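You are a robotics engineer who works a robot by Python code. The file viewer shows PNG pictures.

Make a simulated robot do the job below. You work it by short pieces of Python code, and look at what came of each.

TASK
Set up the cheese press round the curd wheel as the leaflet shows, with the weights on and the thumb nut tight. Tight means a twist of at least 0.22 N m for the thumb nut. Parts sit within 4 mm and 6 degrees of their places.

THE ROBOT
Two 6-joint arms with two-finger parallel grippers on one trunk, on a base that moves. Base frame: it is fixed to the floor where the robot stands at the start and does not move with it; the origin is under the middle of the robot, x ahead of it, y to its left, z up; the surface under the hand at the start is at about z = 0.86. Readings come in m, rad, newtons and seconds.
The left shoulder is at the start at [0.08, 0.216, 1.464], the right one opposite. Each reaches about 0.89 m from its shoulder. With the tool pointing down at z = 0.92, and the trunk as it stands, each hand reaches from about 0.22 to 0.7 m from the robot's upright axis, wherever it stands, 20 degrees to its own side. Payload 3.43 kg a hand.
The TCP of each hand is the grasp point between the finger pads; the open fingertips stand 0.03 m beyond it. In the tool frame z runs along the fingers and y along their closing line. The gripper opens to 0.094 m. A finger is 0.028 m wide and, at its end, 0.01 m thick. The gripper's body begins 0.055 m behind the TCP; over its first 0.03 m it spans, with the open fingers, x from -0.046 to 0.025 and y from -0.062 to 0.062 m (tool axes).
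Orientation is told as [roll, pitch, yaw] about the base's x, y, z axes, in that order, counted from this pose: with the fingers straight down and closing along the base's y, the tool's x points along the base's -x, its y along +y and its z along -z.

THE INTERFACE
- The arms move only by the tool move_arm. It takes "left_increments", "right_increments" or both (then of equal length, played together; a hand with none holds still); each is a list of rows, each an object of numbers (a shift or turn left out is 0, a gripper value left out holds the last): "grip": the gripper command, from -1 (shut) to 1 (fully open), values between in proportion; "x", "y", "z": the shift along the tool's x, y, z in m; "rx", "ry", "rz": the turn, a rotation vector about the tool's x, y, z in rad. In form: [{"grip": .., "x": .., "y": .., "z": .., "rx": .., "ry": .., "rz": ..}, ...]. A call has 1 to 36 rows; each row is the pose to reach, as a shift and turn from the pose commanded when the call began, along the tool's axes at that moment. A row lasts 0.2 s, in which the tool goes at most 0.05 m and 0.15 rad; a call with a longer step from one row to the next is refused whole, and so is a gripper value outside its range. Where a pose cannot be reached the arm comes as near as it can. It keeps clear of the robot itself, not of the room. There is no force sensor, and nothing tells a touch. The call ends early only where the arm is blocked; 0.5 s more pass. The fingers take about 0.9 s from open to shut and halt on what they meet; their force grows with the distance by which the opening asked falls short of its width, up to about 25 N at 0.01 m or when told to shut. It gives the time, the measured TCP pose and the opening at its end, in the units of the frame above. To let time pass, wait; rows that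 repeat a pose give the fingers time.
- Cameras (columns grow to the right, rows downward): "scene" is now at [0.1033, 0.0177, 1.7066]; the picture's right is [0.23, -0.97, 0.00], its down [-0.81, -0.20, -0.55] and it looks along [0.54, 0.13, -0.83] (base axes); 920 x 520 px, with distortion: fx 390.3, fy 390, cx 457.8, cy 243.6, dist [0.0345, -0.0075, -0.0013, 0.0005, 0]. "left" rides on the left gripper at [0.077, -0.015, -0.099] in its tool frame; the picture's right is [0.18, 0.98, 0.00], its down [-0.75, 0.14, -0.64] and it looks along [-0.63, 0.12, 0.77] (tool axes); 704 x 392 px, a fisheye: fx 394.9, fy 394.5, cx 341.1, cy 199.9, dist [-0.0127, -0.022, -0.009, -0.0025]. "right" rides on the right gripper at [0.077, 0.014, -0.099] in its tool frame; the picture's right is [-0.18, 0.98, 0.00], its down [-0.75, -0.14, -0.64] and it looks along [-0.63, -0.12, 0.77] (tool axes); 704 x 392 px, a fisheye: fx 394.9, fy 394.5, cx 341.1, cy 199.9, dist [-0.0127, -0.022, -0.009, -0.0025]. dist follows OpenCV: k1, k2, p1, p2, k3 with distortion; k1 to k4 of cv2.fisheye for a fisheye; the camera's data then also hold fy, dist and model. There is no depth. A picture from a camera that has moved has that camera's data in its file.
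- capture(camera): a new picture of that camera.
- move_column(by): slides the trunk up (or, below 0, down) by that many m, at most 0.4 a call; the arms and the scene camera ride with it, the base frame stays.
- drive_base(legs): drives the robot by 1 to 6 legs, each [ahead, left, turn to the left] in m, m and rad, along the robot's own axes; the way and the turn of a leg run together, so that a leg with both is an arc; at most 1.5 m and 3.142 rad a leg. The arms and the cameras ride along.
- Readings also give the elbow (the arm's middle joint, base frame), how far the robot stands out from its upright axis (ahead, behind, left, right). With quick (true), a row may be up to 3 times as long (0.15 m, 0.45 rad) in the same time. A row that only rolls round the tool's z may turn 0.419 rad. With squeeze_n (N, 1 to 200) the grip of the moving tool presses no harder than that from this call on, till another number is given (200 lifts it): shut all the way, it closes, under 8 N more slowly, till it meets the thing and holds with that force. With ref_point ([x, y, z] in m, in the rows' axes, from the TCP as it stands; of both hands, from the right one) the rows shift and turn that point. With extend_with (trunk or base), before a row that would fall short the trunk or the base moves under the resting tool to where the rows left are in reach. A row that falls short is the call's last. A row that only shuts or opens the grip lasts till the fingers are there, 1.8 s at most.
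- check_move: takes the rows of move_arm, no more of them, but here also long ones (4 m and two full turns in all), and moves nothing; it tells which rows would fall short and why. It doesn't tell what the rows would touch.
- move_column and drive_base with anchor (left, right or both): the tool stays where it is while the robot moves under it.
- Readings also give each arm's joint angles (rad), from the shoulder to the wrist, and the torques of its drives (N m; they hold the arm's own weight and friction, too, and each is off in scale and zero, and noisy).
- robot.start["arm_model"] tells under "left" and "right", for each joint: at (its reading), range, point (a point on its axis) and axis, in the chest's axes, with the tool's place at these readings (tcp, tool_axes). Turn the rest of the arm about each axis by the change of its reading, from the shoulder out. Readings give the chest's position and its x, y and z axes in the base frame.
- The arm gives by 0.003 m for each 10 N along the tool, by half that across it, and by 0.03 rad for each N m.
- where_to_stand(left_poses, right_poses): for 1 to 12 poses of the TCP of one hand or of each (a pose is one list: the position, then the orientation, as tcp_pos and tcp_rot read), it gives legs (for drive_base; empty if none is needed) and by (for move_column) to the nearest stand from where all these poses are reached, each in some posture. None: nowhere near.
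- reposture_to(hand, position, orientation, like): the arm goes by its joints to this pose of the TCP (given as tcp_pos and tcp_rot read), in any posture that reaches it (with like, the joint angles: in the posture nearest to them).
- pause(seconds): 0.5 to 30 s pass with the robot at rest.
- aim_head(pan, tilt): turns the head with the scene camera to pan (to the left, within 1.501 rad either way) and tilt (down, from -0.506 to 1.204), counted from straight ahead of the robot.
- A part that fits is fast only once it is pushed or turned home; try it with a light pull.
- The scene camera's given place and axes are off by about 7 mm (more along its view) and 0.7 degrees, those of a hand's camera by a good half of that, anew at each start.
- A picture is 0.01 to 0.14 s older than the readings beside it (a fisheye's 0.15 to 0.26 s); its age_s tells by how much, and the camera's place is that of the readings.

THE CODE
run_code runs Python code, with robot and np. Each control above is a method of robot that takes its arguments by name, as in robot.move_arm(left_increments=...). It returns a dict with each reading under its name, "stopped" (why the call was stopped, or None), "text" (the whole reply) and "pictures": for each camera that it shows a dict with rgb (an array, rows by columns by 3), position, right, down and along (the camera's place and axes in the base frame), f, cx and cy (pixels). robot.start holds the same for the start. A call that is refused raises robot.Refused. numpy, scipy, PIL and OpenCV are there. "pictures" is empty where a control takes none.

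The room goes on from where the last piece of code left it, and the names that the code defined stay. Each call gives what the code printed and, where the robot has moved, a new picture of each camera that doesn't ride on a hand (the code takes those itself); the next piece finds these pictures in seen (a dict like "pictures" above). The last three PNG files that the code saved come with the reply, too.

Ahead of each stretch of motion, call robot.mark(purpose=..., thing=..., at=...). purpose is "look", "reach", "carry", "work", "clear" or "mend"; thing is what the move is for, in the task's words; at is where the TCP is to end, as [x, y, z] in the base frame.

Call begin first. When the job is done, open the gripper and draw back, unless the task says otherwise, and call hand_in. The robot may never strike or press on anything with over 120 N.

Request:
begin()

```text
The code runs in /workdir/runs/start0.
t: 0.0
left_tcp_pos: [0.3954, 0.3279, 0.9992]
left_tcp_rot: [0.002, -0.002, -0.001]
left_gripper_width: 0.0942
left_joint angles: [0.34, -0.016, 0.0, 2.03, -0.002, -2.011, -0.344]
left_joint torques: [0.46, 7.99, 0.24, 6.9, 0.03, 0.07, 0.0]
left_elbow: [0.1127, 0.2262, 1.1003]
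right_tcp_pos: [0.459, -0.0534, 0.9991]
right_tcp_rot: [0.0, -0.001, -0.001]
right_gripper_width: 0.0941
right_joint angles: [-0.407, 0.188, 0.0, 1.787, 0.0, -1.974, 0.407]
right_joint torques: [-0.26, 11.59, -0.5, 6.78, -0.05, 0.03, -0.02]
right_elbow: [0.1752, -0.1745, 1.1149]
trunk travel left (down, up): [-0.795, 0.045]
robot x, y, heading: [0.0031, -0.002, -0.006]
stands out: [0.508, 0.332, 0.39, 0.307]
chest position: [-0.0005, 0.0007, 1.4645]
chest axes: [[1.0, 0.0, -0.0002], [0.0, 1.0, -0.0001], [0.0002, 0.0001, 1.0]]
head pan, tilt: [0.236, 0.984]
at 0 s; pictures: scene
```

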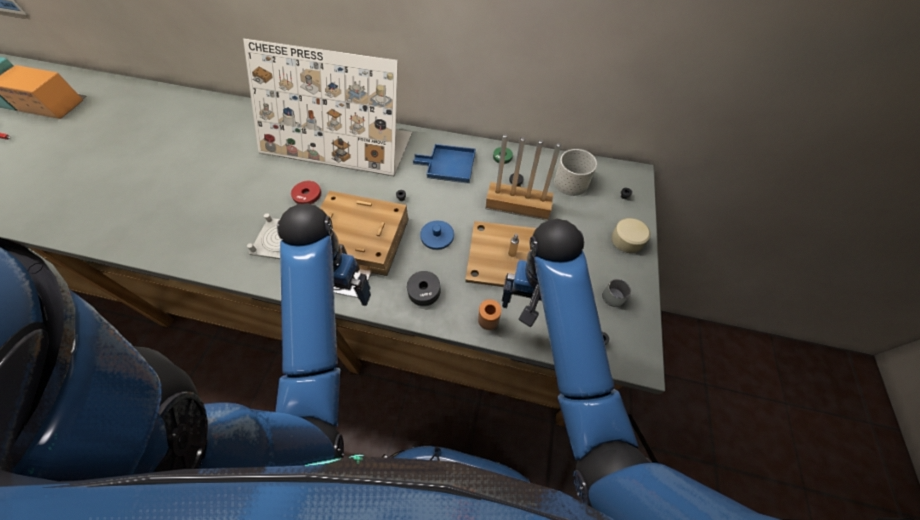

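```python
from PIL import Image
import cv2, pickle
print(robot.start.keys())
def save(p,name,box=None,s=1):
    im=Image.fromarray(p['rgb'] if isinstance(p,dict) else p)
    if box: im=im.crop(box)
    if s!=1: im=im.resize((int(im.width*s),int(im.height*s)),Image.LANCZOS)
    im.save(name)
r=robot.capture(camera='scene'); S0=r['pictures']['scene']
print({k:v for k,v in S0.items() if k!='rgb'})
L0=robot.capture(camera='left')['pictures']['left']
R0=robot.capture(camera='right')['pictures']['right']
print({k:v for k,v in L0.items() if k!='rgb'})
save(S0,'a.png',(235,30,415,185),7)
save(L0,'b.png',s=2); save(R0,'c.png',s=2)
print(robot.start['arm_model'])
```

```text
dict_keys(['stopped', 'text', 't', 'left_tcp_pos', 'left_tcp_rot', 'left_gripper_width', 'left_joint angles', 'left_joint torques', 'left_elbow', 'right_tcp_pos', 'right_tcp_rot', 'right_gripper_width', 'right_joint angles', 'right_joint torques', 'right_elbow', 'trunk travel left (down, up)', 'robot x, y, heading', 'stands out', 'chest position', 'chest axes', 'head pan, tilt', 'pictures', 'arm_model'])
{'position': array([0.1033, 0.0177, 1.7066]), 'right': array([ 0.2342, -0.9722,  0.    ]), 'down': array([-0.8098, -0.1951, -0.5533]), 'along': array([ 0.5379,  0.1296, -0.833 ]), 'f': 390.3, 'cx': 457.8, 'cy': 243.6, 'fy': 390.0, 'dist': array([ 0.0345, -0.0075, -0.0013,  0.0005,  0.    ]), 'model': 'radial', 'age_s': 0.018}
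{'position': array([0.3188, 0.3149, 1.0969]), 'right': array([-0.1834,  0.9831,  0.003 ]), 'down': array([0.7508, 0.1381, 0.6459]), 'along': array([ 0.6346,  0.1207, -0.7634]), 'f': 394.9, 'cx': 341.1, 'cy': 199.9, 'fy': 394.5, 'dist': array([-0.0127, -0.022 , -0.009 , -0.0025]), 'model': 'fisheye', 'age_s': 0.211}
{'left': {'at': [0.34121, -0.01518, 0.0, 2.03034, -0.00087, -2.0101, -0.34313], 'range': [[-1.8675, 1.8675], [-1.15192, 2.16421], [0.0, 0.0], [0.03491, 2.56563], [-2.86234, 2.86234], [-2.00713, 2.00713], [-3.00197, 3.00197]], 'point': [[0.0797, 0.2155, 0.1021], [0.0797, 0.2156, 0.0002], [0.0782, 0.215, -0.1085], [0.1095, 0.2261, -0.3627], [0.2109, 0.2621, -0.3524], [0.3946, 0.3274, -0.2596], [0.395, 0.3275, -0.3296]], 'axis': [[-0.0002, -0.0001, 1.0], [0.3346, -0.9424, 0.0], [0.0, 0.0, 0.0], [0.3346, -0.9424, 0.0], [-0.8508, -0.3021, -0.4301], [0.335, -0.9422, -0.0008], [-0.0047, -0.0025, 1.0]], 'slides': [False, False, False, False, False, False, False], 'tcp': [0.3956, 0.3279, -0.4646], 'tool_axes': [[-1.0, 0.0015, -0.0047], [0.0015, 1.0, 0.0026], [0.0047, 0.0025, -1.0]]}, 'right': {'at': [-0.40579, 0.1878, 0.0, 1.78652, 0.00052, -1.97397, 0.40684], 'range': [[-1.8675, 1.8675], [-1.15192, 2.16421], [0.0, 0.0], [0.03491, 2.56563], [-2.86234, 2.86234], [-2.00713, 2.00713], [-3.00197, 3.00197]], 'point': [[0.0797, -0.2157, 0.1021], [0.0797, -0.2157, 0.0002], [0.0984, -0.2077, -0.1066], [0.1754, -0.1746, -0.3489], [0.2746, -0.132, -0.3431], [0.457, -0.0536, -0.2582], [0.4571, -0.0536, -0.3282]], 'axis': [[0.0002, 0.0001, -1.0], [0.3948, -0.9188, 0.0], [0.0, 0.0, 0.0], [0.3948, -0.9188, 0.0], [0.845, 0.363, 0.3927], [0.395, -0.9187, -0.0005], [0.0003, 0.0007, -1.0]], 'slides': [False, False, False, False, False, False, False], 'tcp': [0.4571, -0.0535, -0.4632], 'tool_axes':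 [[-1.0, 0.0007, -0.0003], [0.0007, 1.0, 0.0007], [0.0003, 0.0007, -1.0]]}}
at 0 s; pictures: a.png, b.png, c.png
```

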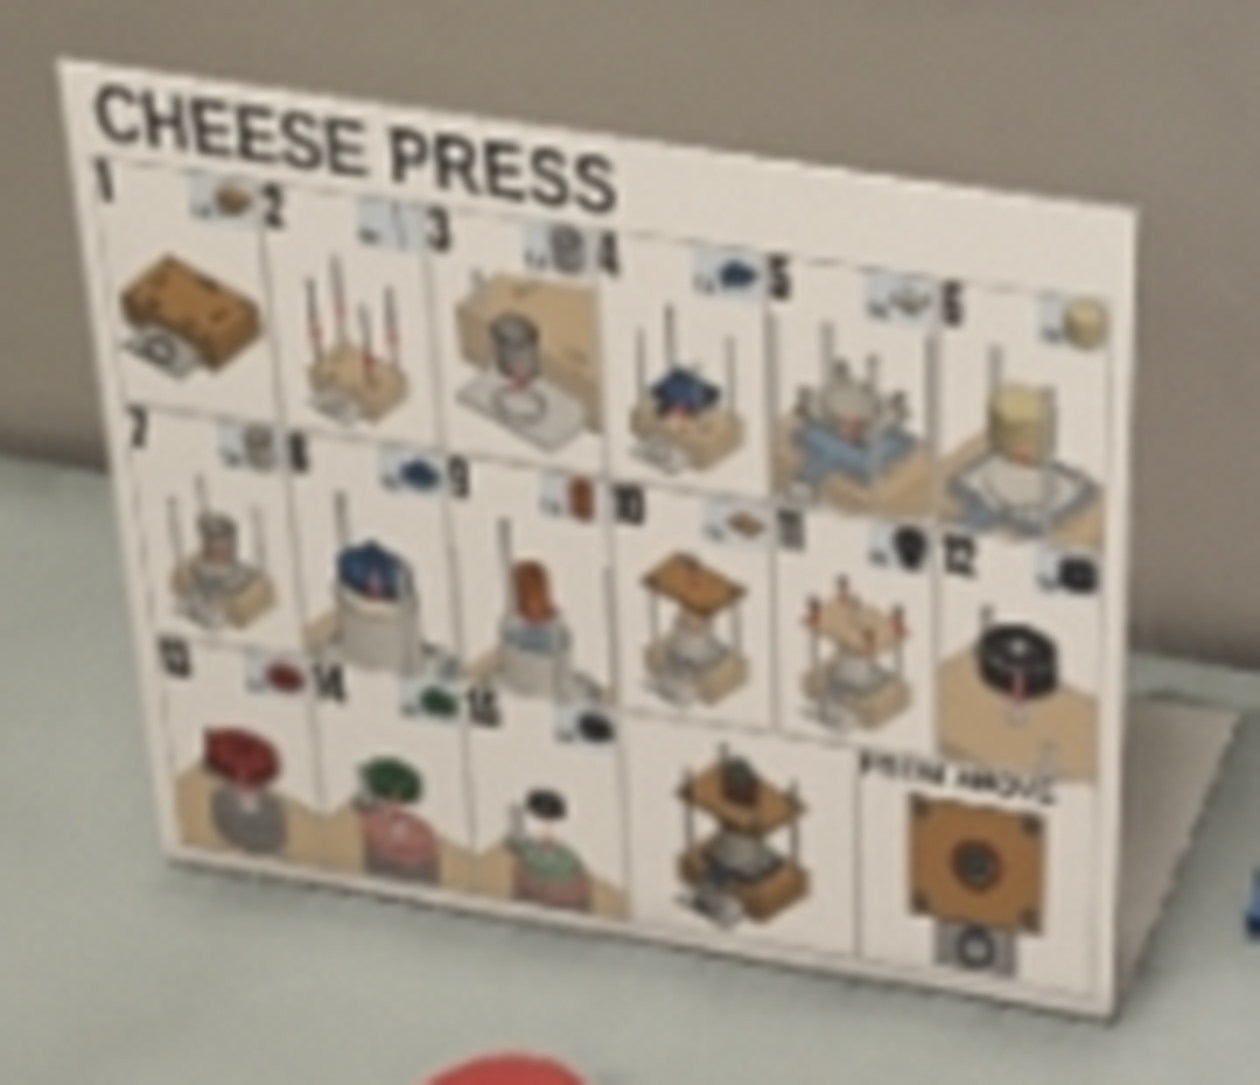

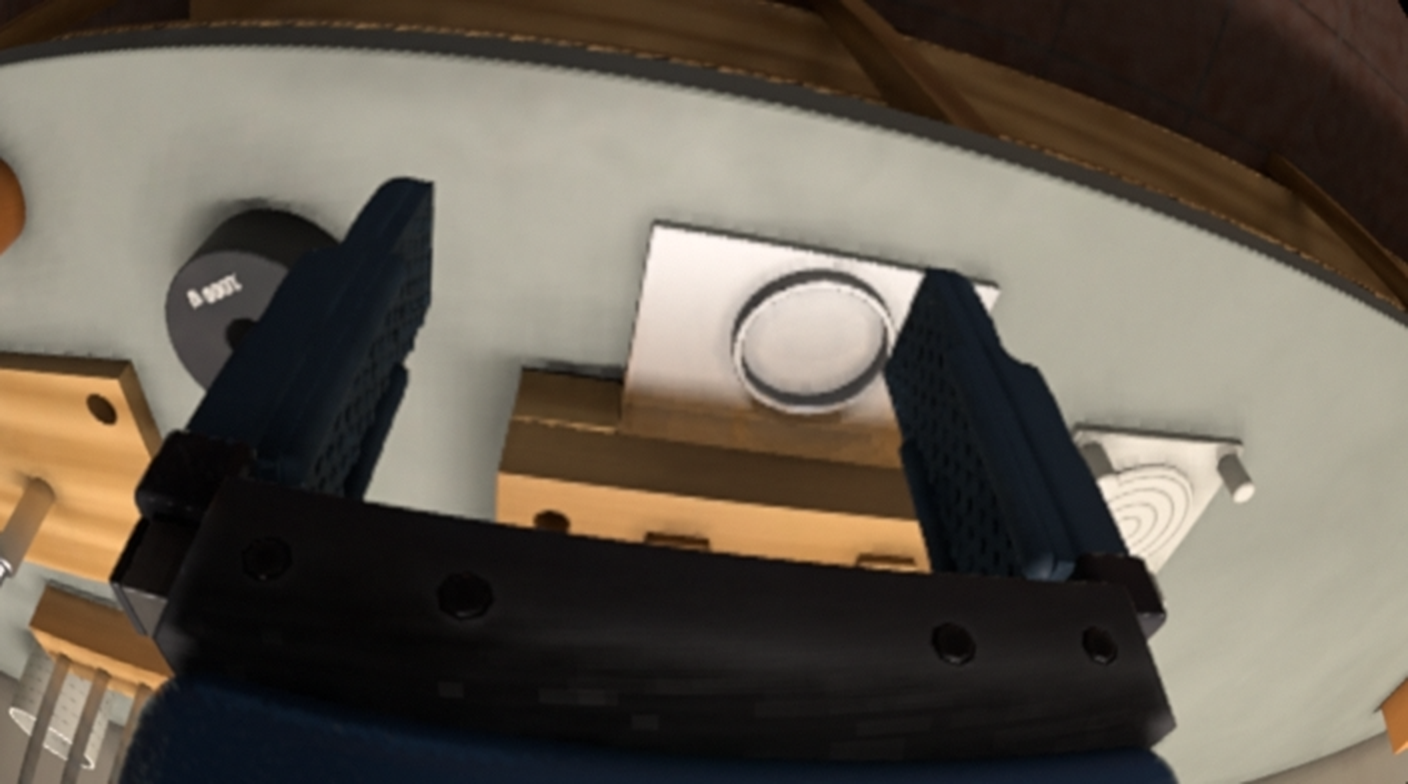

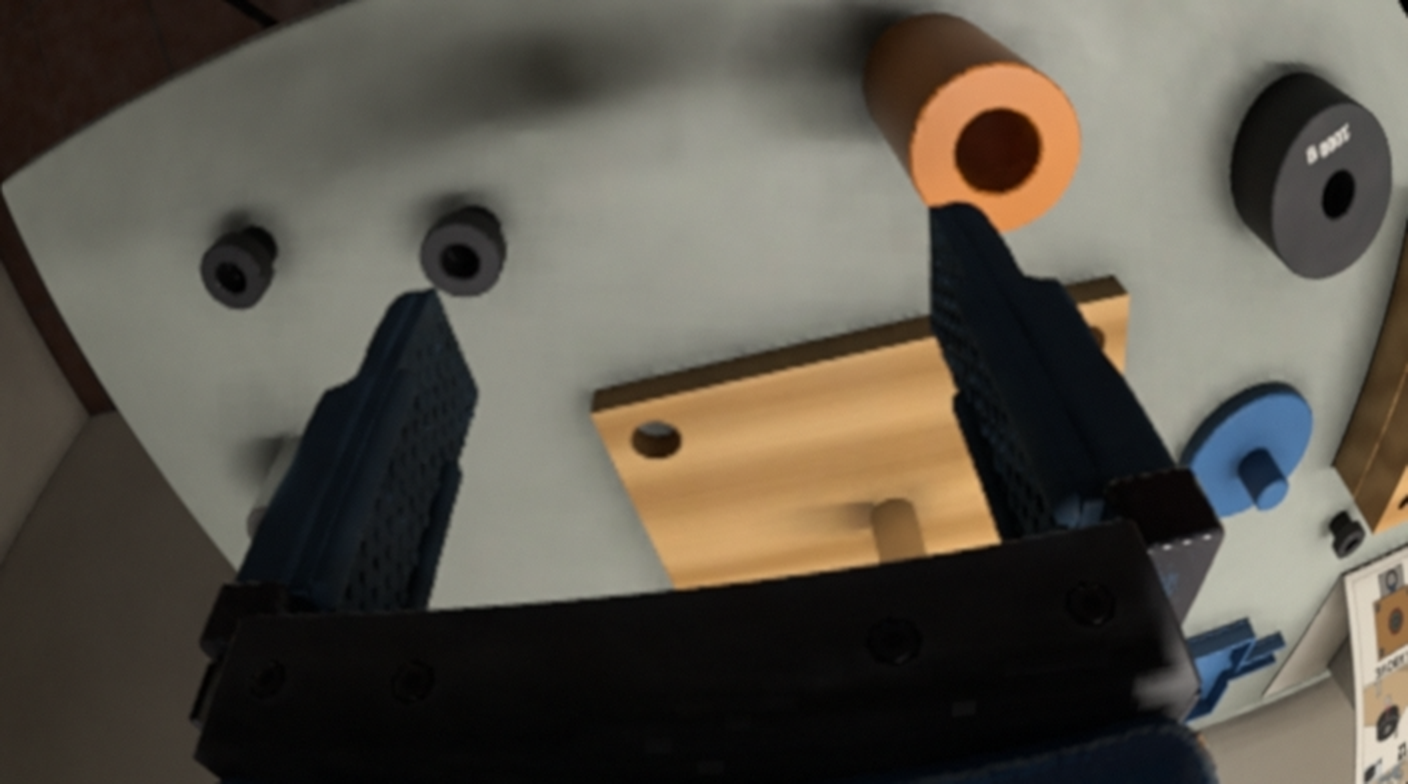

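```python
save(S0,'a.png',(235,130,460,330),6)
save(S0,'b.png',(440,120,680,360),6)
```

```text
at 0 s; pictures: a.png, b.png
```

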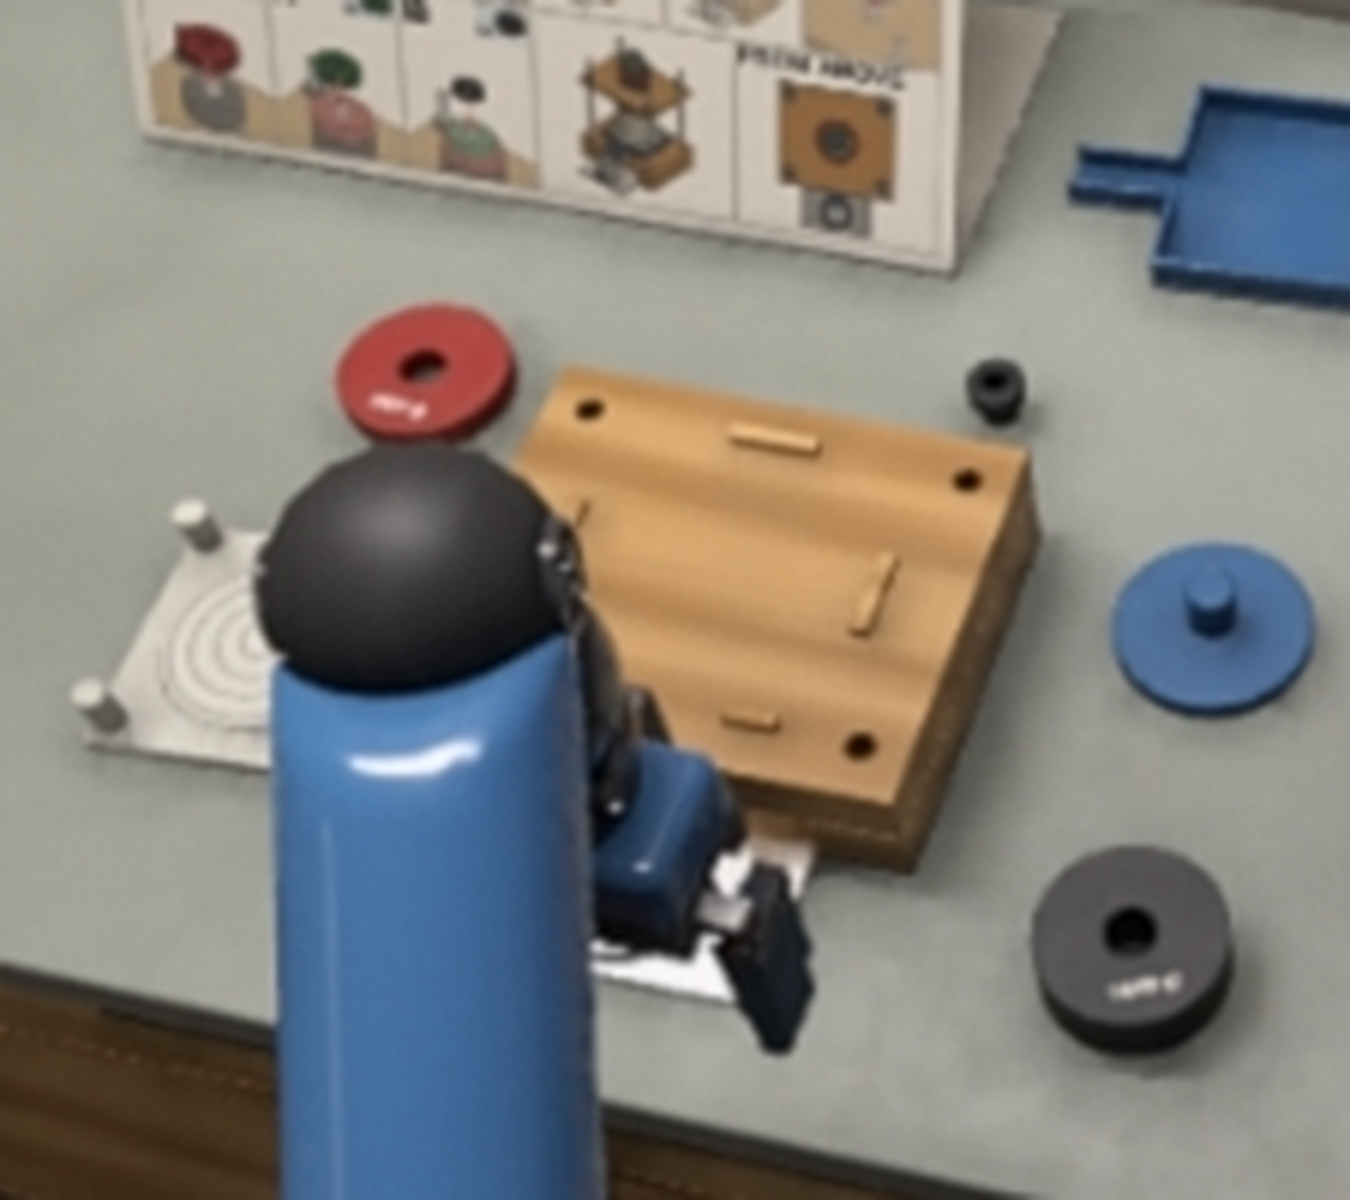

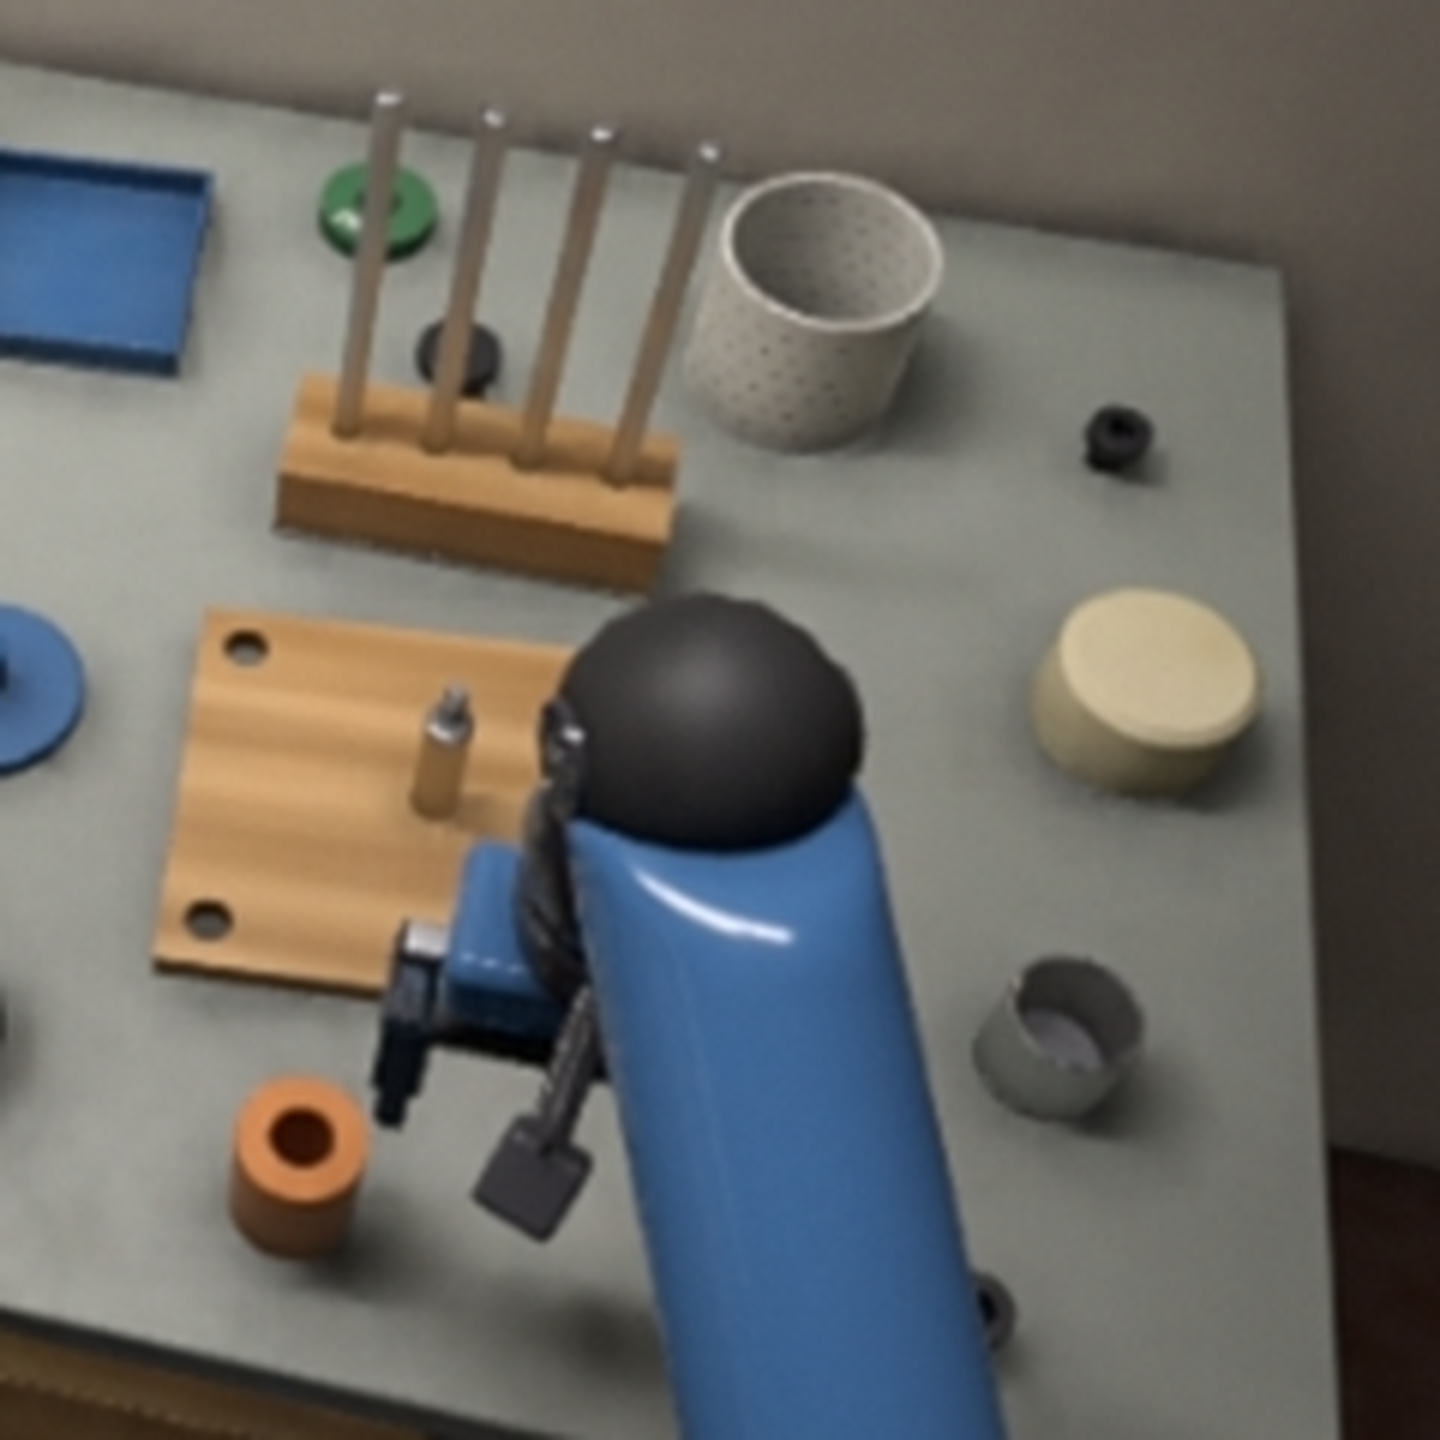

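```python
import time
src='''
import numpy as np, cv2
from PIL import Image, ImageDraw
from scipy.spatial.transform import Rotation as Rot
def Kof(p): return np.array([[p['f'],0,p['cx']],[0,p['fy'],p['cy']],[0,0,1.]])
def Rof(p):
    M=np.array([p['right'],p['down'],p['along']],float).T
    u,s,vt=np.linalg.svd(M); return u@vt
def ray(p,uv):
    uv=np.array(uv,float).reshape(-1,1,2)
    if p['model']=='fisheye': n=cv2.fisheye.undistortPoints(uv,Kof(p),np.array(p['dist'],float))
    else: n=cv2.undistortPointsIter(uv,Kof(p),np.array(p['dist'],float),None,None,(3,50,1e-10))
    n=n.reshape(-1,2); d=np.c_[n,np.ones(len(n))]@Rof(p).T
    return d/np.linalg.norm(d,axis=1,keepdims=True)
def onz(p,uv,z):
    d=ray(p,uv); o=np.array(p['position']); t=(z-o[2])/d[:,2]
    return (o+d*t[:,None]).squeeze()
def proj(p,X):
    X=np.array(X,float).reshape(-1,3); c=(X-np.array(p['position']))@Rof(p)
    k=p['dist']
    if p['model']=='fisheye':
        r=np.hypot(c[:,0],c[:,1])+1e-12; th=np.arctan2(r,c[:,2]); td=th*(1+k[0]*th**2+k[1]*th**4+k[2]*th**6+k[3]*th**8)
        td=np.where(th>1.3,9,td)
        x=c[:,0]/r*td; y=c[:,1]/r*td
    else:
        a=c[:,0]/c[:,2]; b=c[:,1]/c[:,2]; r2=a*a+b*b; g=1+k[0]*r2+k[1]*r2**2+k[4]*r2**3
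        x=a*g+2*k[2]*a*b+k[3]*(r2+2*a*a); y=b*g+k[2]*(r2+2*b*b)+2*k[3]*a*b
    return np.c_[x*p['f']+p['cx'],y*p['fy']+p['cy']].squeeze()
def tri(obs):
    A=np.zeros((3,3)); b=np.zeros(3)
    for p,uv in obs:
        d=ray(p,uv)[0]; M=np.eye(3)-np.outer(d,d); A+=M; b+=M@np.array(p['position'])
    X=np.linalg.solve(A,b)
    return X,[np.round(proj(p,X)-np.array(uv),1) for p,uv in obs]
def plan(p,x0,x1,y0,y1,z,res=0.001,grid=0.05,name=None):
    xs=np.arange(x1,x0,-res); ys=np.arange(y1,y0,-res)
    Xg,Yg=np.meshgrid(xs,ys,indexing='ij')
    uv=proj(p,np.c_[Xg.ravel(),Yg.ravel(),np.full(Xg.size,z)]).reshape(*Xg.shape,2).astype(np.float32)
    im=cv2.remap(p['rgb'],uv[...,0],uv[...,1],cv2.INTER_CUBIC)
    if grid:
        ov=im.copy()
        for x in np.arange(np.ceil(x0/grid)*grid,x1,grid):
            r=int(round((x1-x)/res)); cv2.line(ov,(0,r),(im.shape[1],r),(255,255,0),1)
        for y in np.arange(np.ceil(y0/grid)*grid,y1,grid):
            c=int(round((y1-y)/res)); cv2.line(ov,(c,0),(c,im.shape[0]),(255,255,0),1)
        im=cv2.addWeighted(im,0.75,ov,0.25,0)
        for x in np.arange(np.ceil(x0/grid)*grid,x1,grid):
            r=int(round((x1-x)/res)); cv2.putText(im,'%.2f'%x,(2,r-2),0,0.45,(255,0,255),1)
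        for y in np.arange(np.ceil(y0/grid)*grid,y1,grid):
            c=int(round((y1-y)/res)); cv2.putText(im,'%.2f'%y,(c+2,14),0,0.45,(255,0,255),1)
    if name: Image.fromarray(im).save(name)
    return im
'''
open('geo.py','w').write(src); exec(src)
plan(S0,0.25,0.95,-0.4,0.7,0.86,0.0008,name='a.png')
pickle.dump((S0,L0,R0),open('p0.pkl','wb'))
```

```text
at 0 s; pictures: a.png
```

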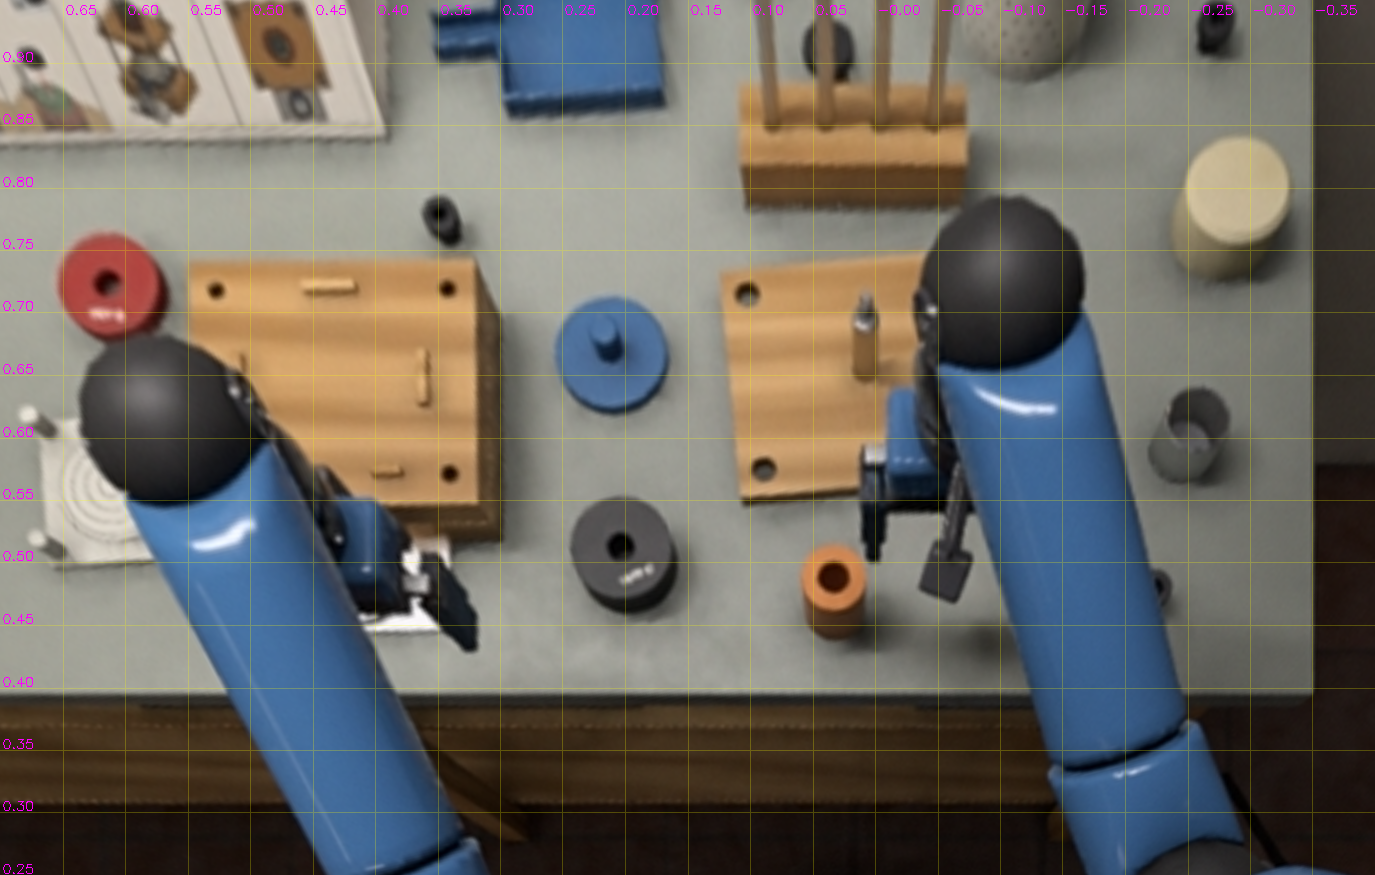

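```python
plan(S0,0.6,1.15,-0.4,0.7,0.86,0.0008,name='a.png')
g=(255*(S0['rgb']/255.)**0.5).astype(np.uint8)
save(g,'b.png',(0,200,700,520),2)
# triangulate
print(tri([(S0,(440+302/6,120+1135/6)),(R0,(998/2,150/2))]))
print(tri([(S0,(235+1130/6,130+930/6)),(R0,(1338/2,193/2))]))
print(tri([(S0,(235+860/6,130+746/6)),(L0,(551/2,521/2))]))
print(tri([(S0,(235+915/6,130+870/6)),(L0,(524/2,368/2))]))
print(tri([(S0,(235+88/6,130+745/6)),(L0,(1240/2,440/2))]))
print(tri([(R0,(1127/2,293/2)),(L0,(130/2,362/2))]))
for z in (0,0.1,0.2,0.3,0.5,0.8): print(z,onz(S0,(440,447),z))
print(robot.where_to_stand(right_poses=[[1.0,0.05,0.89,0,0,0]]))
print(robot.where_to_stand(right_poses=[[0.81,0.05,1.1,0,0,0]]))
```

```text
(array([0.46724257, 0.03138735, 0.90771089]), [array([ 0. , -0.2]), array([-0.1, -0.7])])
(array([0.50138526, 0.19729086, 0.88417381]), [array([ 0. , -0.1]), array([-0. , -0.4])])
(array([0.53375508, 0.31191814, 0.9195199 ]), [array([1.3, 1.7]), array([4.4, 5.6])])
(array([0.51243629, 0.29197265, 0.86423384]), [array([0.6, 1.7]), array([2.2, 5.4])])
(array([0.50725729, 0.67341603, 0.83519189]), [array([ 0.4, -0.3]), array([ 0.7, -0.8])])
(array([0.5430808 , 0.10156878, 0.86579318]), [array([-2.2, -8.7]), array([-0.2,  7.5])])
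0 [0.26751815 0.12845731 0.        ]
0.1 [0.25789562 0.12196737 0.1       ]
0.2 [0.24827308 0.11547743 0.2       ]
0.3 [0.23865055 0.1089875  0.3       ]
0.5 [0.21940549 0.09600762 0.5       ]
0.8 [0.19053789 0.0765378  0.8       ]
{'stopped': None, 'text': 'legs: [[0.15, 0.0, 0.0], [0.0, 0.0, 1.047]]\nby: -0.3', 'legs': [[0.15, 0.0, 0.0], [0.0, 0.0, 1.047]], 'by': -0.3, 'pictures': {}}
{'stopped': None, 'text': 'legs: [[0.225, 0.0, 0.0]]\nby: 0.0', 'legs': [[0.225, 0.0, 0.0]], 'by': 0.0, 'pictures': {}}
at 0 s; pictures: scene, a.png, b.png
```

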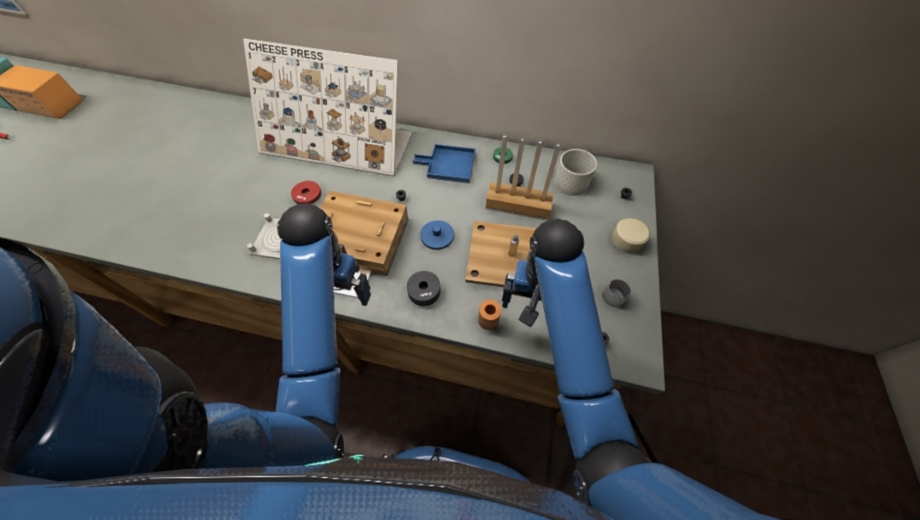

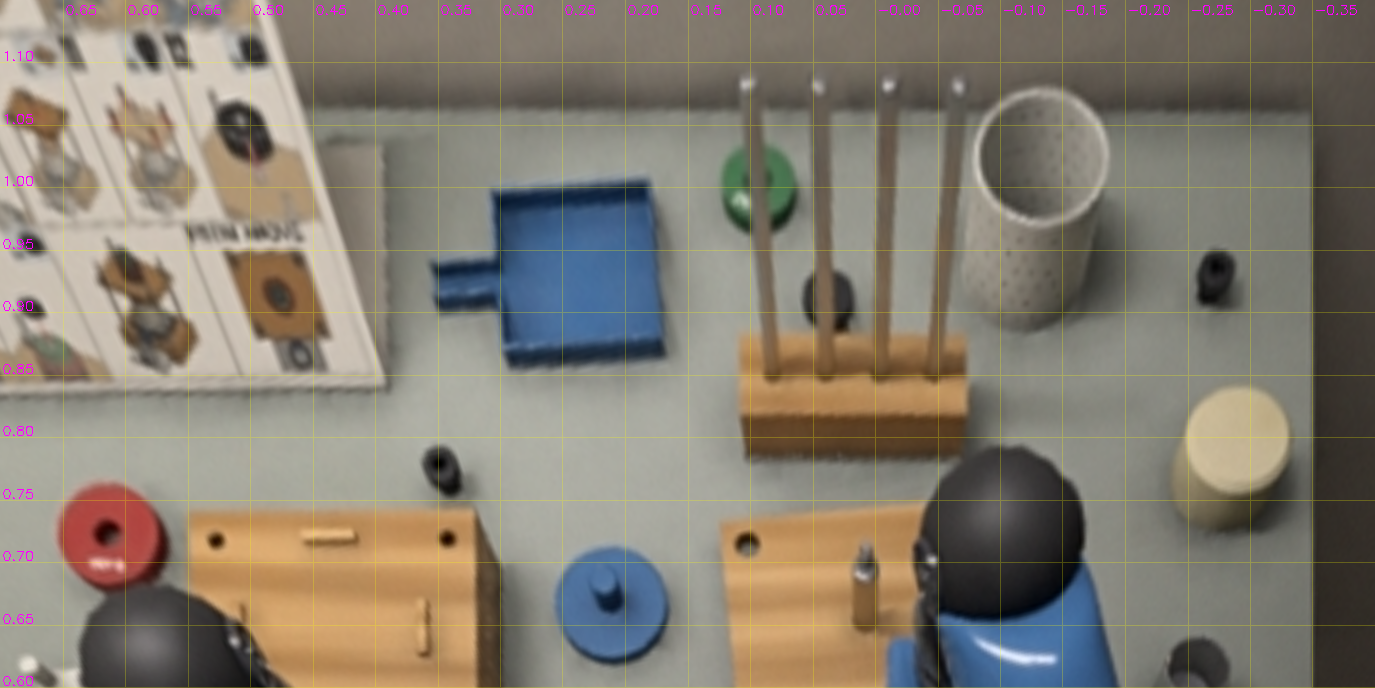

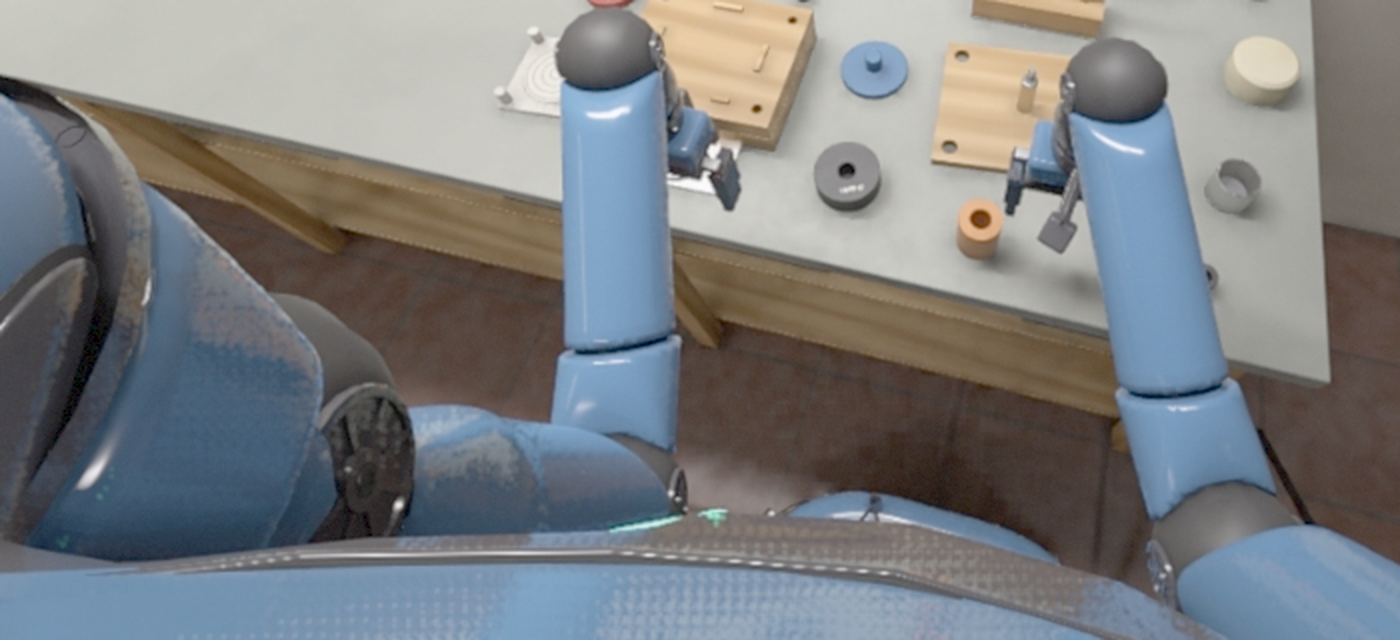

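```python
for nm,uv in [('leg1',(712/2,200+345/2)),('leg0',(332/2,200+250/2)),('leg2',(1118/2,200+450/2))]:
    print(nm,onz(S0,uv,0))
for z in (0.1,0.15,0.2,0.3): print(z,onz(S0,(900/2,200+365/2),z),onz(S0,(900/2,200+328/2),z))
src2='''
AM=robot.start['arm_model']
R_DOWN=np.diag([-1.,1,-1])
def rpy2R(r): return Rot.from_euler('xyz',r).as_matrix()@R_DOWN
def R2rpy(R): return Rot.from_matrix(R@R_DOWN.T).as_euler('xyz')
def Rz(a): return Rot.from_euler('z',a).as_matrix()
def Ry(a): return Rot.from_euler('y',a).as_matrix()
def Rx(a): return Rot.from_euler('x',a).as_matrix()
def fk(h,q,full=False):
    m=AM[h]; R=np.eye(3); t=np.zeros(3); pts=[]; axs=[]
    for i in range(7):
        a=np.array(m['axis'][i]); p=np.array(m['point'][i])
        pts.append(R@p+t); axs.append(R@a)
        if np.linalg.norm(a)<0.5: continue
        Ri=Rot.from_rotvec(a/np.linalg.norm(a)*(q[i]-m['at'][i])).as_matrix()
        t=R@(p-Ri@p)+t; R=R@Ri
    P=R@np.array(m['tcp'])+t; T=R@np.array(m['tool_axes']).T
    return (P,T,np.array(pts),np.array(axs)) if full else (P,T)
def ik(h,P,T,q0=None,it=60):
    m=AM[h]; q=np.array(m['at'] if q0 is None else q0,float); lo,hi=np.array(m['range']).T
    for k in range(it):
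        p,R,pts,axs=fk(h,q,True)
        e=np.r_[P-p,0.3*Rot.from_matrix(T@R.T).as_rotvec()]
        if np.linalg.norm(e)<2e-4: break
        J=np.r_[np.cross(axs,p-pts).T,0.3*axs.T]
        dq=J.T@np.linalg.solve(J@J.T+1e-4*np.eye(6),e)
        dq*=min(1,0.4/np.abs(dq).max())
        q=np.clip(q+dq,lo,hi)
    return q,np.linalg.norm(e)
def reach(h,P,T,stand,q0=None):
    x,y,th,zc=stand
    Rc=Rz(th); q,e=ik(h,Rc.T@(np.array(P)-[x,y,zc]),Rc.T@T,q0)
    lo,hi=np.array(AM[h]['range']).T; mg=np.minimum(q-lo,hi-q); mg[2]=9
    return q,e,mg.min()
'''
open('kin.py','w').write(src2); exec(src2)
for h in ('left','right'):
    p=np.array(AM[h]['point']); print(np.linalg.norm(p[3]-p[1]),np.linalg.norm(p[5]-p[3]),np.linalg.norm(np.array(AM[h]['tcp'])-p[5]))
print(fk('left',robot.start['left_joint angles']))
```

```text
leg1 [0.45719074 0.55203324 0.        ]
leg0 [0.46124884 1.46804314 0.        ]
leg2 [ 0.45479322 -0.31219544  0.        ]
0.1 [0.4866157  0.14212592 0.1       ] [0.55755237 0.16005144 0.1       ]
0.15 [0.47468629 0.13825358 0.15      ] [0.5434153  0.15562123 0.15      ]
0.2 [0.46275689 0.13438125 0.2       ] [0.52927823 0.15119102 0.2       ]
0.3 [0.43889807 0.12663657 0.3       ] [0.50100408 0.14233061 0.3       ]
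0.36427283730742266 0.3196456006266941 0.20500304875781727
0.36430551738890804 0.3196342440978438 0.205000048780482
(array([ 0.3950996 ,  0.32751514, -0.46497837]), array([[-1.00000447,  0.00309966,  0.00241943],
       [ 0.00309441,  0.99999558,  0.00277083],
       [-0.0024146 ,  0.00287125, -1.0000074 ]]))
at 0 s; pictures: none, as the robot has not moved
```

```python
def w(**k):
    r=robot.where_to_stand(**k); print(k,'->',r['legs'],r['by'])
w(right_poses=[[0.95,-0.1,0.92,0,0,0]],left_poses=[[0.95,0.3,0.92,0,0,0]])
w(right_poses=[[0.9,-0.1,0.92,0,0,0]],left_poses=[[0.9,0.3,0.92,0,0,0]])
w(right_poses=[[1.0,-0.1,0.92,0,0,0]],left_poses=[[1.0,0.3,0.92,0,0,0]])
w(right_poses=[[0.85,-0.1,0.92,0,0,0]],left_poses=[[0.85,0.3,0.92,0,0,0]])
w(right_poses=[[0.81,0.08,1.07,0,0,0],[0.81,-0.04,1.07,0,0,0],[0.68,0.495,1.14,0,0,0],[0.545,0.32,1.14,0,0,0],[0.545,0.495,1.14,0,0,0]])
w(left_poses=[[0.81,0.08,1.07,0,0,0],[0.81,-0.04,1.07,0,0,0],[0.68,0.495,1.14,0,0,0],[0.545,0.32,1.14,0,0,0],[0.545,0.495,1.14,0,0,0]])
for z in (0.05,0.1,0.2,0.3):
    print(z,np.round(onz(S0,[(780/2,200+513/2),(820/2,200+496/2),(870/2,200+492/2),(930/2,200+505/2),(1000/2,200+530/2),(1055/2,200+560/2)],z)[:,:2],3).tolist())
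save(g,'b.png',(330,400,580,520),5)
```

```text
{'right_poses': [[0.95, -0.1, 0.92, 0, 0, 0]], 'left_poses': [[0.95, 0.3, 0.92, 0, 0, 0]]} -> None None
{'right_poses': [[0.9, -0.1, 0.92, 0, 0, 0]], 'left_poses': [[0.9, 0.3, 0.92, 0, 0, 0]]} -> [[0.225, 0.075, 0.0]] -0.2
{'right_poses': [[1.0, -0.1, 0.92, 0, 0, 0]], 'left_poses': [[1.0, 0.3, 0.92, 0, 0, 0]]} -> None None
{'right_poses': [[0.85, -0.1, 0.92, 0, 0, 0]], 'left_poses': [[0.85, 0.3, 0.92, 0, 0, 0]]} -> [[0.225, 0.075, 0.0]] -0.1
{'right_poses': [[0.81, 0.08, 1.07, 0, 0, 0], [0.81, -0.04, 1.07, 0, 0, 0], [0.68, 0.495, 1.14, 0, 0, 0], [0.545, 0.32, 1.14, 0, 0, 0], [0.545, 0.495, 1.14, 0, 0, 0]]} -> None None
{'left_poses': [[0.81, 0.08, 1.07, 0, 0, 0], [0.81, -0.04, 1.07, 0, 0, 0], [0.68, 0.495, 1.14, 0, 0, 0], [0.545, 0.32, 1.14, 0, 0, 0], [0.545, 0.495, 1.14, 0, 0, 0]]} -> None None
0.05 [[0.19, 0.298], [0.233, 0.234], [0.262, 0.144], [0.267, 0.03], [0.258, -0.104], [0.236, -0.208]]
0.1 [[0.187, 0.289], [0.229, 0.227], [0.257, 0.141], [0.262, 0.029], [0.254, -0.101], [0.232, -0.202]]
0.2 [[0.182, 0.272], [0.222, 0.214], [0.247, 0.133], [0.252, 0.029], [0.244, -0.093], [0.224, -0.188]]
0.3 [[0.177, 0.256], [0.214, 0.201], [0.238, 0.125], [0.242, 0.028], [0.235, -0.086], [0.216, -0.174]]
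at 0 s; pictures: scene, b.png
```

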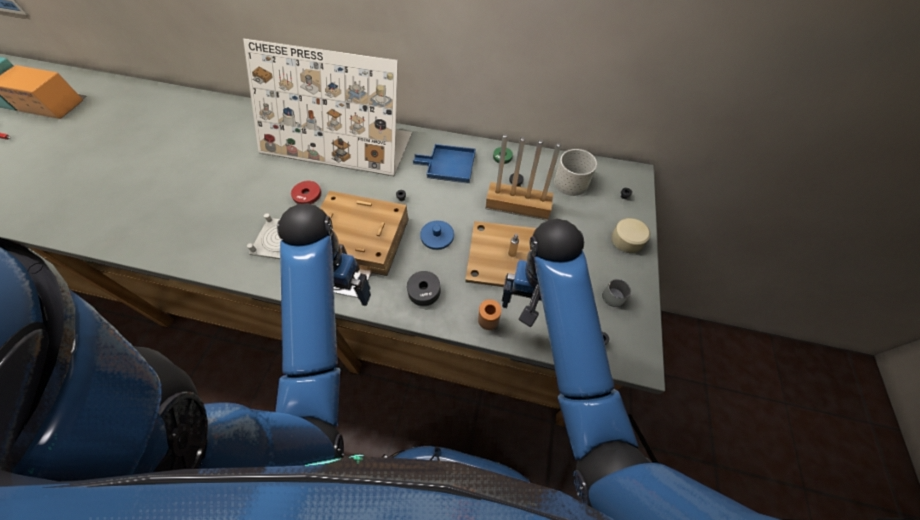

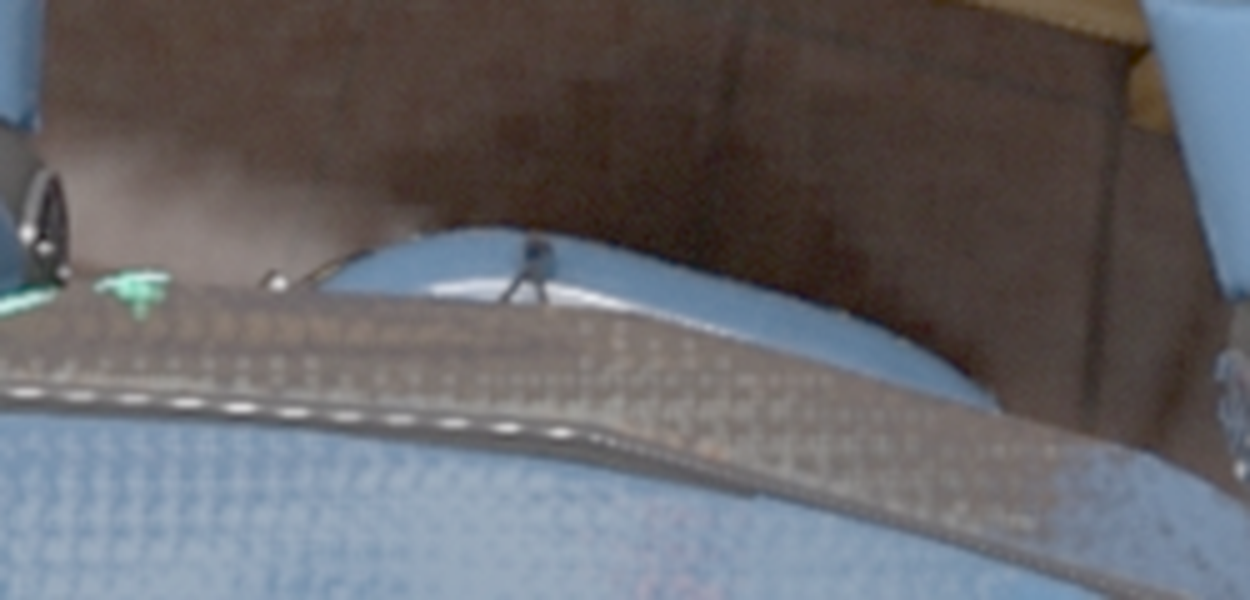

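```python
for dy in (-0.15,0.075,0.15,0.225,0.3):
    w(right_poses=[[0.9,-0.14+dy,0.92,0,0,0],[0.9,-0.29+dy,0.92,0,0,0]],left_poses=[[0.9,0.29+dy,0.92,0,0,0],[0.9,0.14+dy,0.92,0,0,0]])
def Tt(yaw,pitch): return Rz(yaw)@Ry(-pitch)@R_DOWN
def test(h,P,st,pitches=(0,15,30,45,60,75,90)):
    sh=np.array([st[0],st[1]])+Rz(st[2])[:2,:2]@np.array([0.08,0.216 if h=='left' else -0.216])
    yaw=np.arctan2(P[1]-sh[1],P[0]-sh[0])
    out=[]
    for p in pitches:
        q,e,m=reach(h,P,Tt(yaw,np.radians(p)),st)
        if e<1e-3 and m>0.05: out.append(p)
    return round(float(np.hypot(*(np.array(P[:2])-sh))),2),round(np.degrees(yaw)),out
for st in [(0.2,0.15,0,1.464),(0.2,0.22,0,1.464),(0.2,0.22,0,1.36)]:
  print(st)
  for h in ('left','right'):
    for nm,P in [('rod1',(0.81,0.08,1.07)),('rod4',(0.81,-0.04,1.07)),('FL',(0.68,0.495,1.14)),('FR',(0.68,0.32,1.14)),('NL',(0.545,0.495,1.14)),('NR',(0.545,0.32,1.14)),('ctr',(0.61,0.41,0.95)),('ctrhi',(0.61,0.41,1.2))]:
        print('  ',h,nm,test(h,P,st))
```

```text
{'right_poses': [[0.9, -0.29000000000000004, 0.92, 0, 0, 0], [0.9, -0.43999999999999995, 0.92, 0, 0, 0]], 'left_poses': [[0.9, 0.13999999999999999, 0.92, 0, 0, 0], [0.9, -0.009999999999999981, 0.92, 0, 0, 0]]} -> None None
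{'right_poses': [[0.9, -0.06500000000000002, 0.92, 0, 0, 0], [0.9, -0.21499999999999997, 0.92, 0, 0, 0]], 'left_poses': [[0.9, 0.365, 0.92, 0, 0, 0], [0.9, 0.21500000000000002, 0.92, 0, 0, 0]]} -> [[0.225, 0.075, 0.0]] -0.2
{'right_poses': [[0.9, 0.009999999999999981, 0.92, 0, 0, 0], [0.9, -0.13999999999999999, 0.92, 0, 0, 0]], 'left_poses': [[0.9, 0.43999999999999995, 0.92, 0, 0, 0], [0.9, 0.29000000000000004, 0.92, 0, 0, 0]]} -> [[0.225, 0.15, 0.0]] -0.2
{'right_poses': [[0.9, 0.08499999999999999, 0.92, 0, 0, 0], [0.9, -0.06499999999999997, 0.92, 0, 0, 0]], 'left_poses': [[0.9, 0.515, 0.92, 0, 0, 0], [0.9, 0.365, 0.92, 0, 0, 0]]} -> None None
{'right_poses': [[0.9, 0.15999999999999998, 0.92, 0, 0, 0], [0.9, 0.010000000000000009, 0.92, 0, 0, 0]], 'left_poses': [[0.9, 0.59, 0.92, 0, 0, 0], [0.9, 0.44, 0.92, 0, 0, 0]]} -> None None
(0.2, 0.15, 0, 1.464)
   left rod1 (0.6, -28, [0, 15, 30, 45, 60, 75, 90])
   left rod4 (0.67, -37, [15, 30, 45, 60, 75, 90])
   left FL (0.42, 18, [30, 45, 60, 75, 90])
   left FR (0.4, -7, [30, 45, 60, 75, 90])
   left NL (0.29, 26, [75, 90])
   left NR (0.27, -10, [90])
   left ctr (0.33, 8, [0, 15, 30, 45, 60, 75, 90])
   left ctrhi (0.33, 8, [90])
   right rod1 (0.55, 15, [0, 15, 30, 45, 60, 75, 90])
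   right rod4 (0.53, 3, [15, 30, 45, 60, 75, 90])
   right FL (0.69, 55, [15, 30, 45, 60, 75, 90])
   right FR (0.56, 44, [15, 30, 45, 60, 75, 90])
   right NL (0.62, 65, [0, 15, 30, 45, 60, 75, 90])
   right NR (0.47, 56, [30, 45, 60, 75, 90])
   right ctr (0.58, 55, [0, 15, 30, 45, 60, 75, 90])
   right ctrhi (0.58, 55, [30, 45, 60, 75, 90])
(0.2, 0.22, 0, 1.464)
   left rod1 (0.64, -34, [0, 15, 30, 45, 60, 75, 90])
   left rod4 (0.71, -42, [30, 45, 60, 75, 90])
   left FL (0.4, 8, [30, 45, 60, 75, 90])
   left FR (0.42, -16, [30, 45, 60, 75, 90])
   left NL (0.27, 13, [90])
   left NR (0.29, -24, [75, 90])
   left ctr (0.33, -5, [0, 15, 30, 45, 60, 75, 90])
   left ctrhi (0.33, -5, [90])
   right rod1 (0.54, 8, [15, 30, 45, 60, 75, 90])
   right rod4 (0.53, -5, [15, 30, 45, 60, 75, 90])
   right FL (0.63, 51, [0, 15, 30, 45, 60, 75, 90])
   right FR (0.51, 38, [30, 45, 60, 75, 90])
   right NL (0.56, 62, [15, 30, 45, 60, 75, 90])
   right NR (0.41, 50, [30, 45, 60, 75, 90])
   right ctr (0.52, 51, [0, 15, 30, 45, 60, 75, 90])
   right ctrhi (0.52, 51, [30, 45, 60, 75, 90])
(0.2, 0.22, 0, 1.36)
   left rod1 (0.64, -34, [0, 15, 30, 45, 60, 75, 90])
   left rod4 (0.71, -42, [15, 30, 45, 60, 75, 90])
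   left FL (0.4, 8, [90])
   left FR (0.42, -16, [90])
   left NL (0.27, 13, [])
   left NR (0.29, -24, [])
   left ctr (0.33, -5, [15, 30, 45, 60, 75, 90])
   left ctrhi (0.33, -5, [])
   right rod1 (0.54, 8, [30, 45, 60, 75, 90])
   right rod4 (0.53, -5, [30, 45, 60, 75, 90])
   right FL (0.63, 51, [30, 45, 60, 75, 90])
   right FR (0.51, 38, [45, 60, 75, 90])
   right NL (0.56, 62, [45, 60, 75, 90])
   right NR (0.41, 50, [90])
   right ctr (0.52, 51, [15, 30, 45, 60, 75, 90])
   right ctrhi (0.52, 51, [45, 60, 75, 90])
at 0 s; pictures: scene
```

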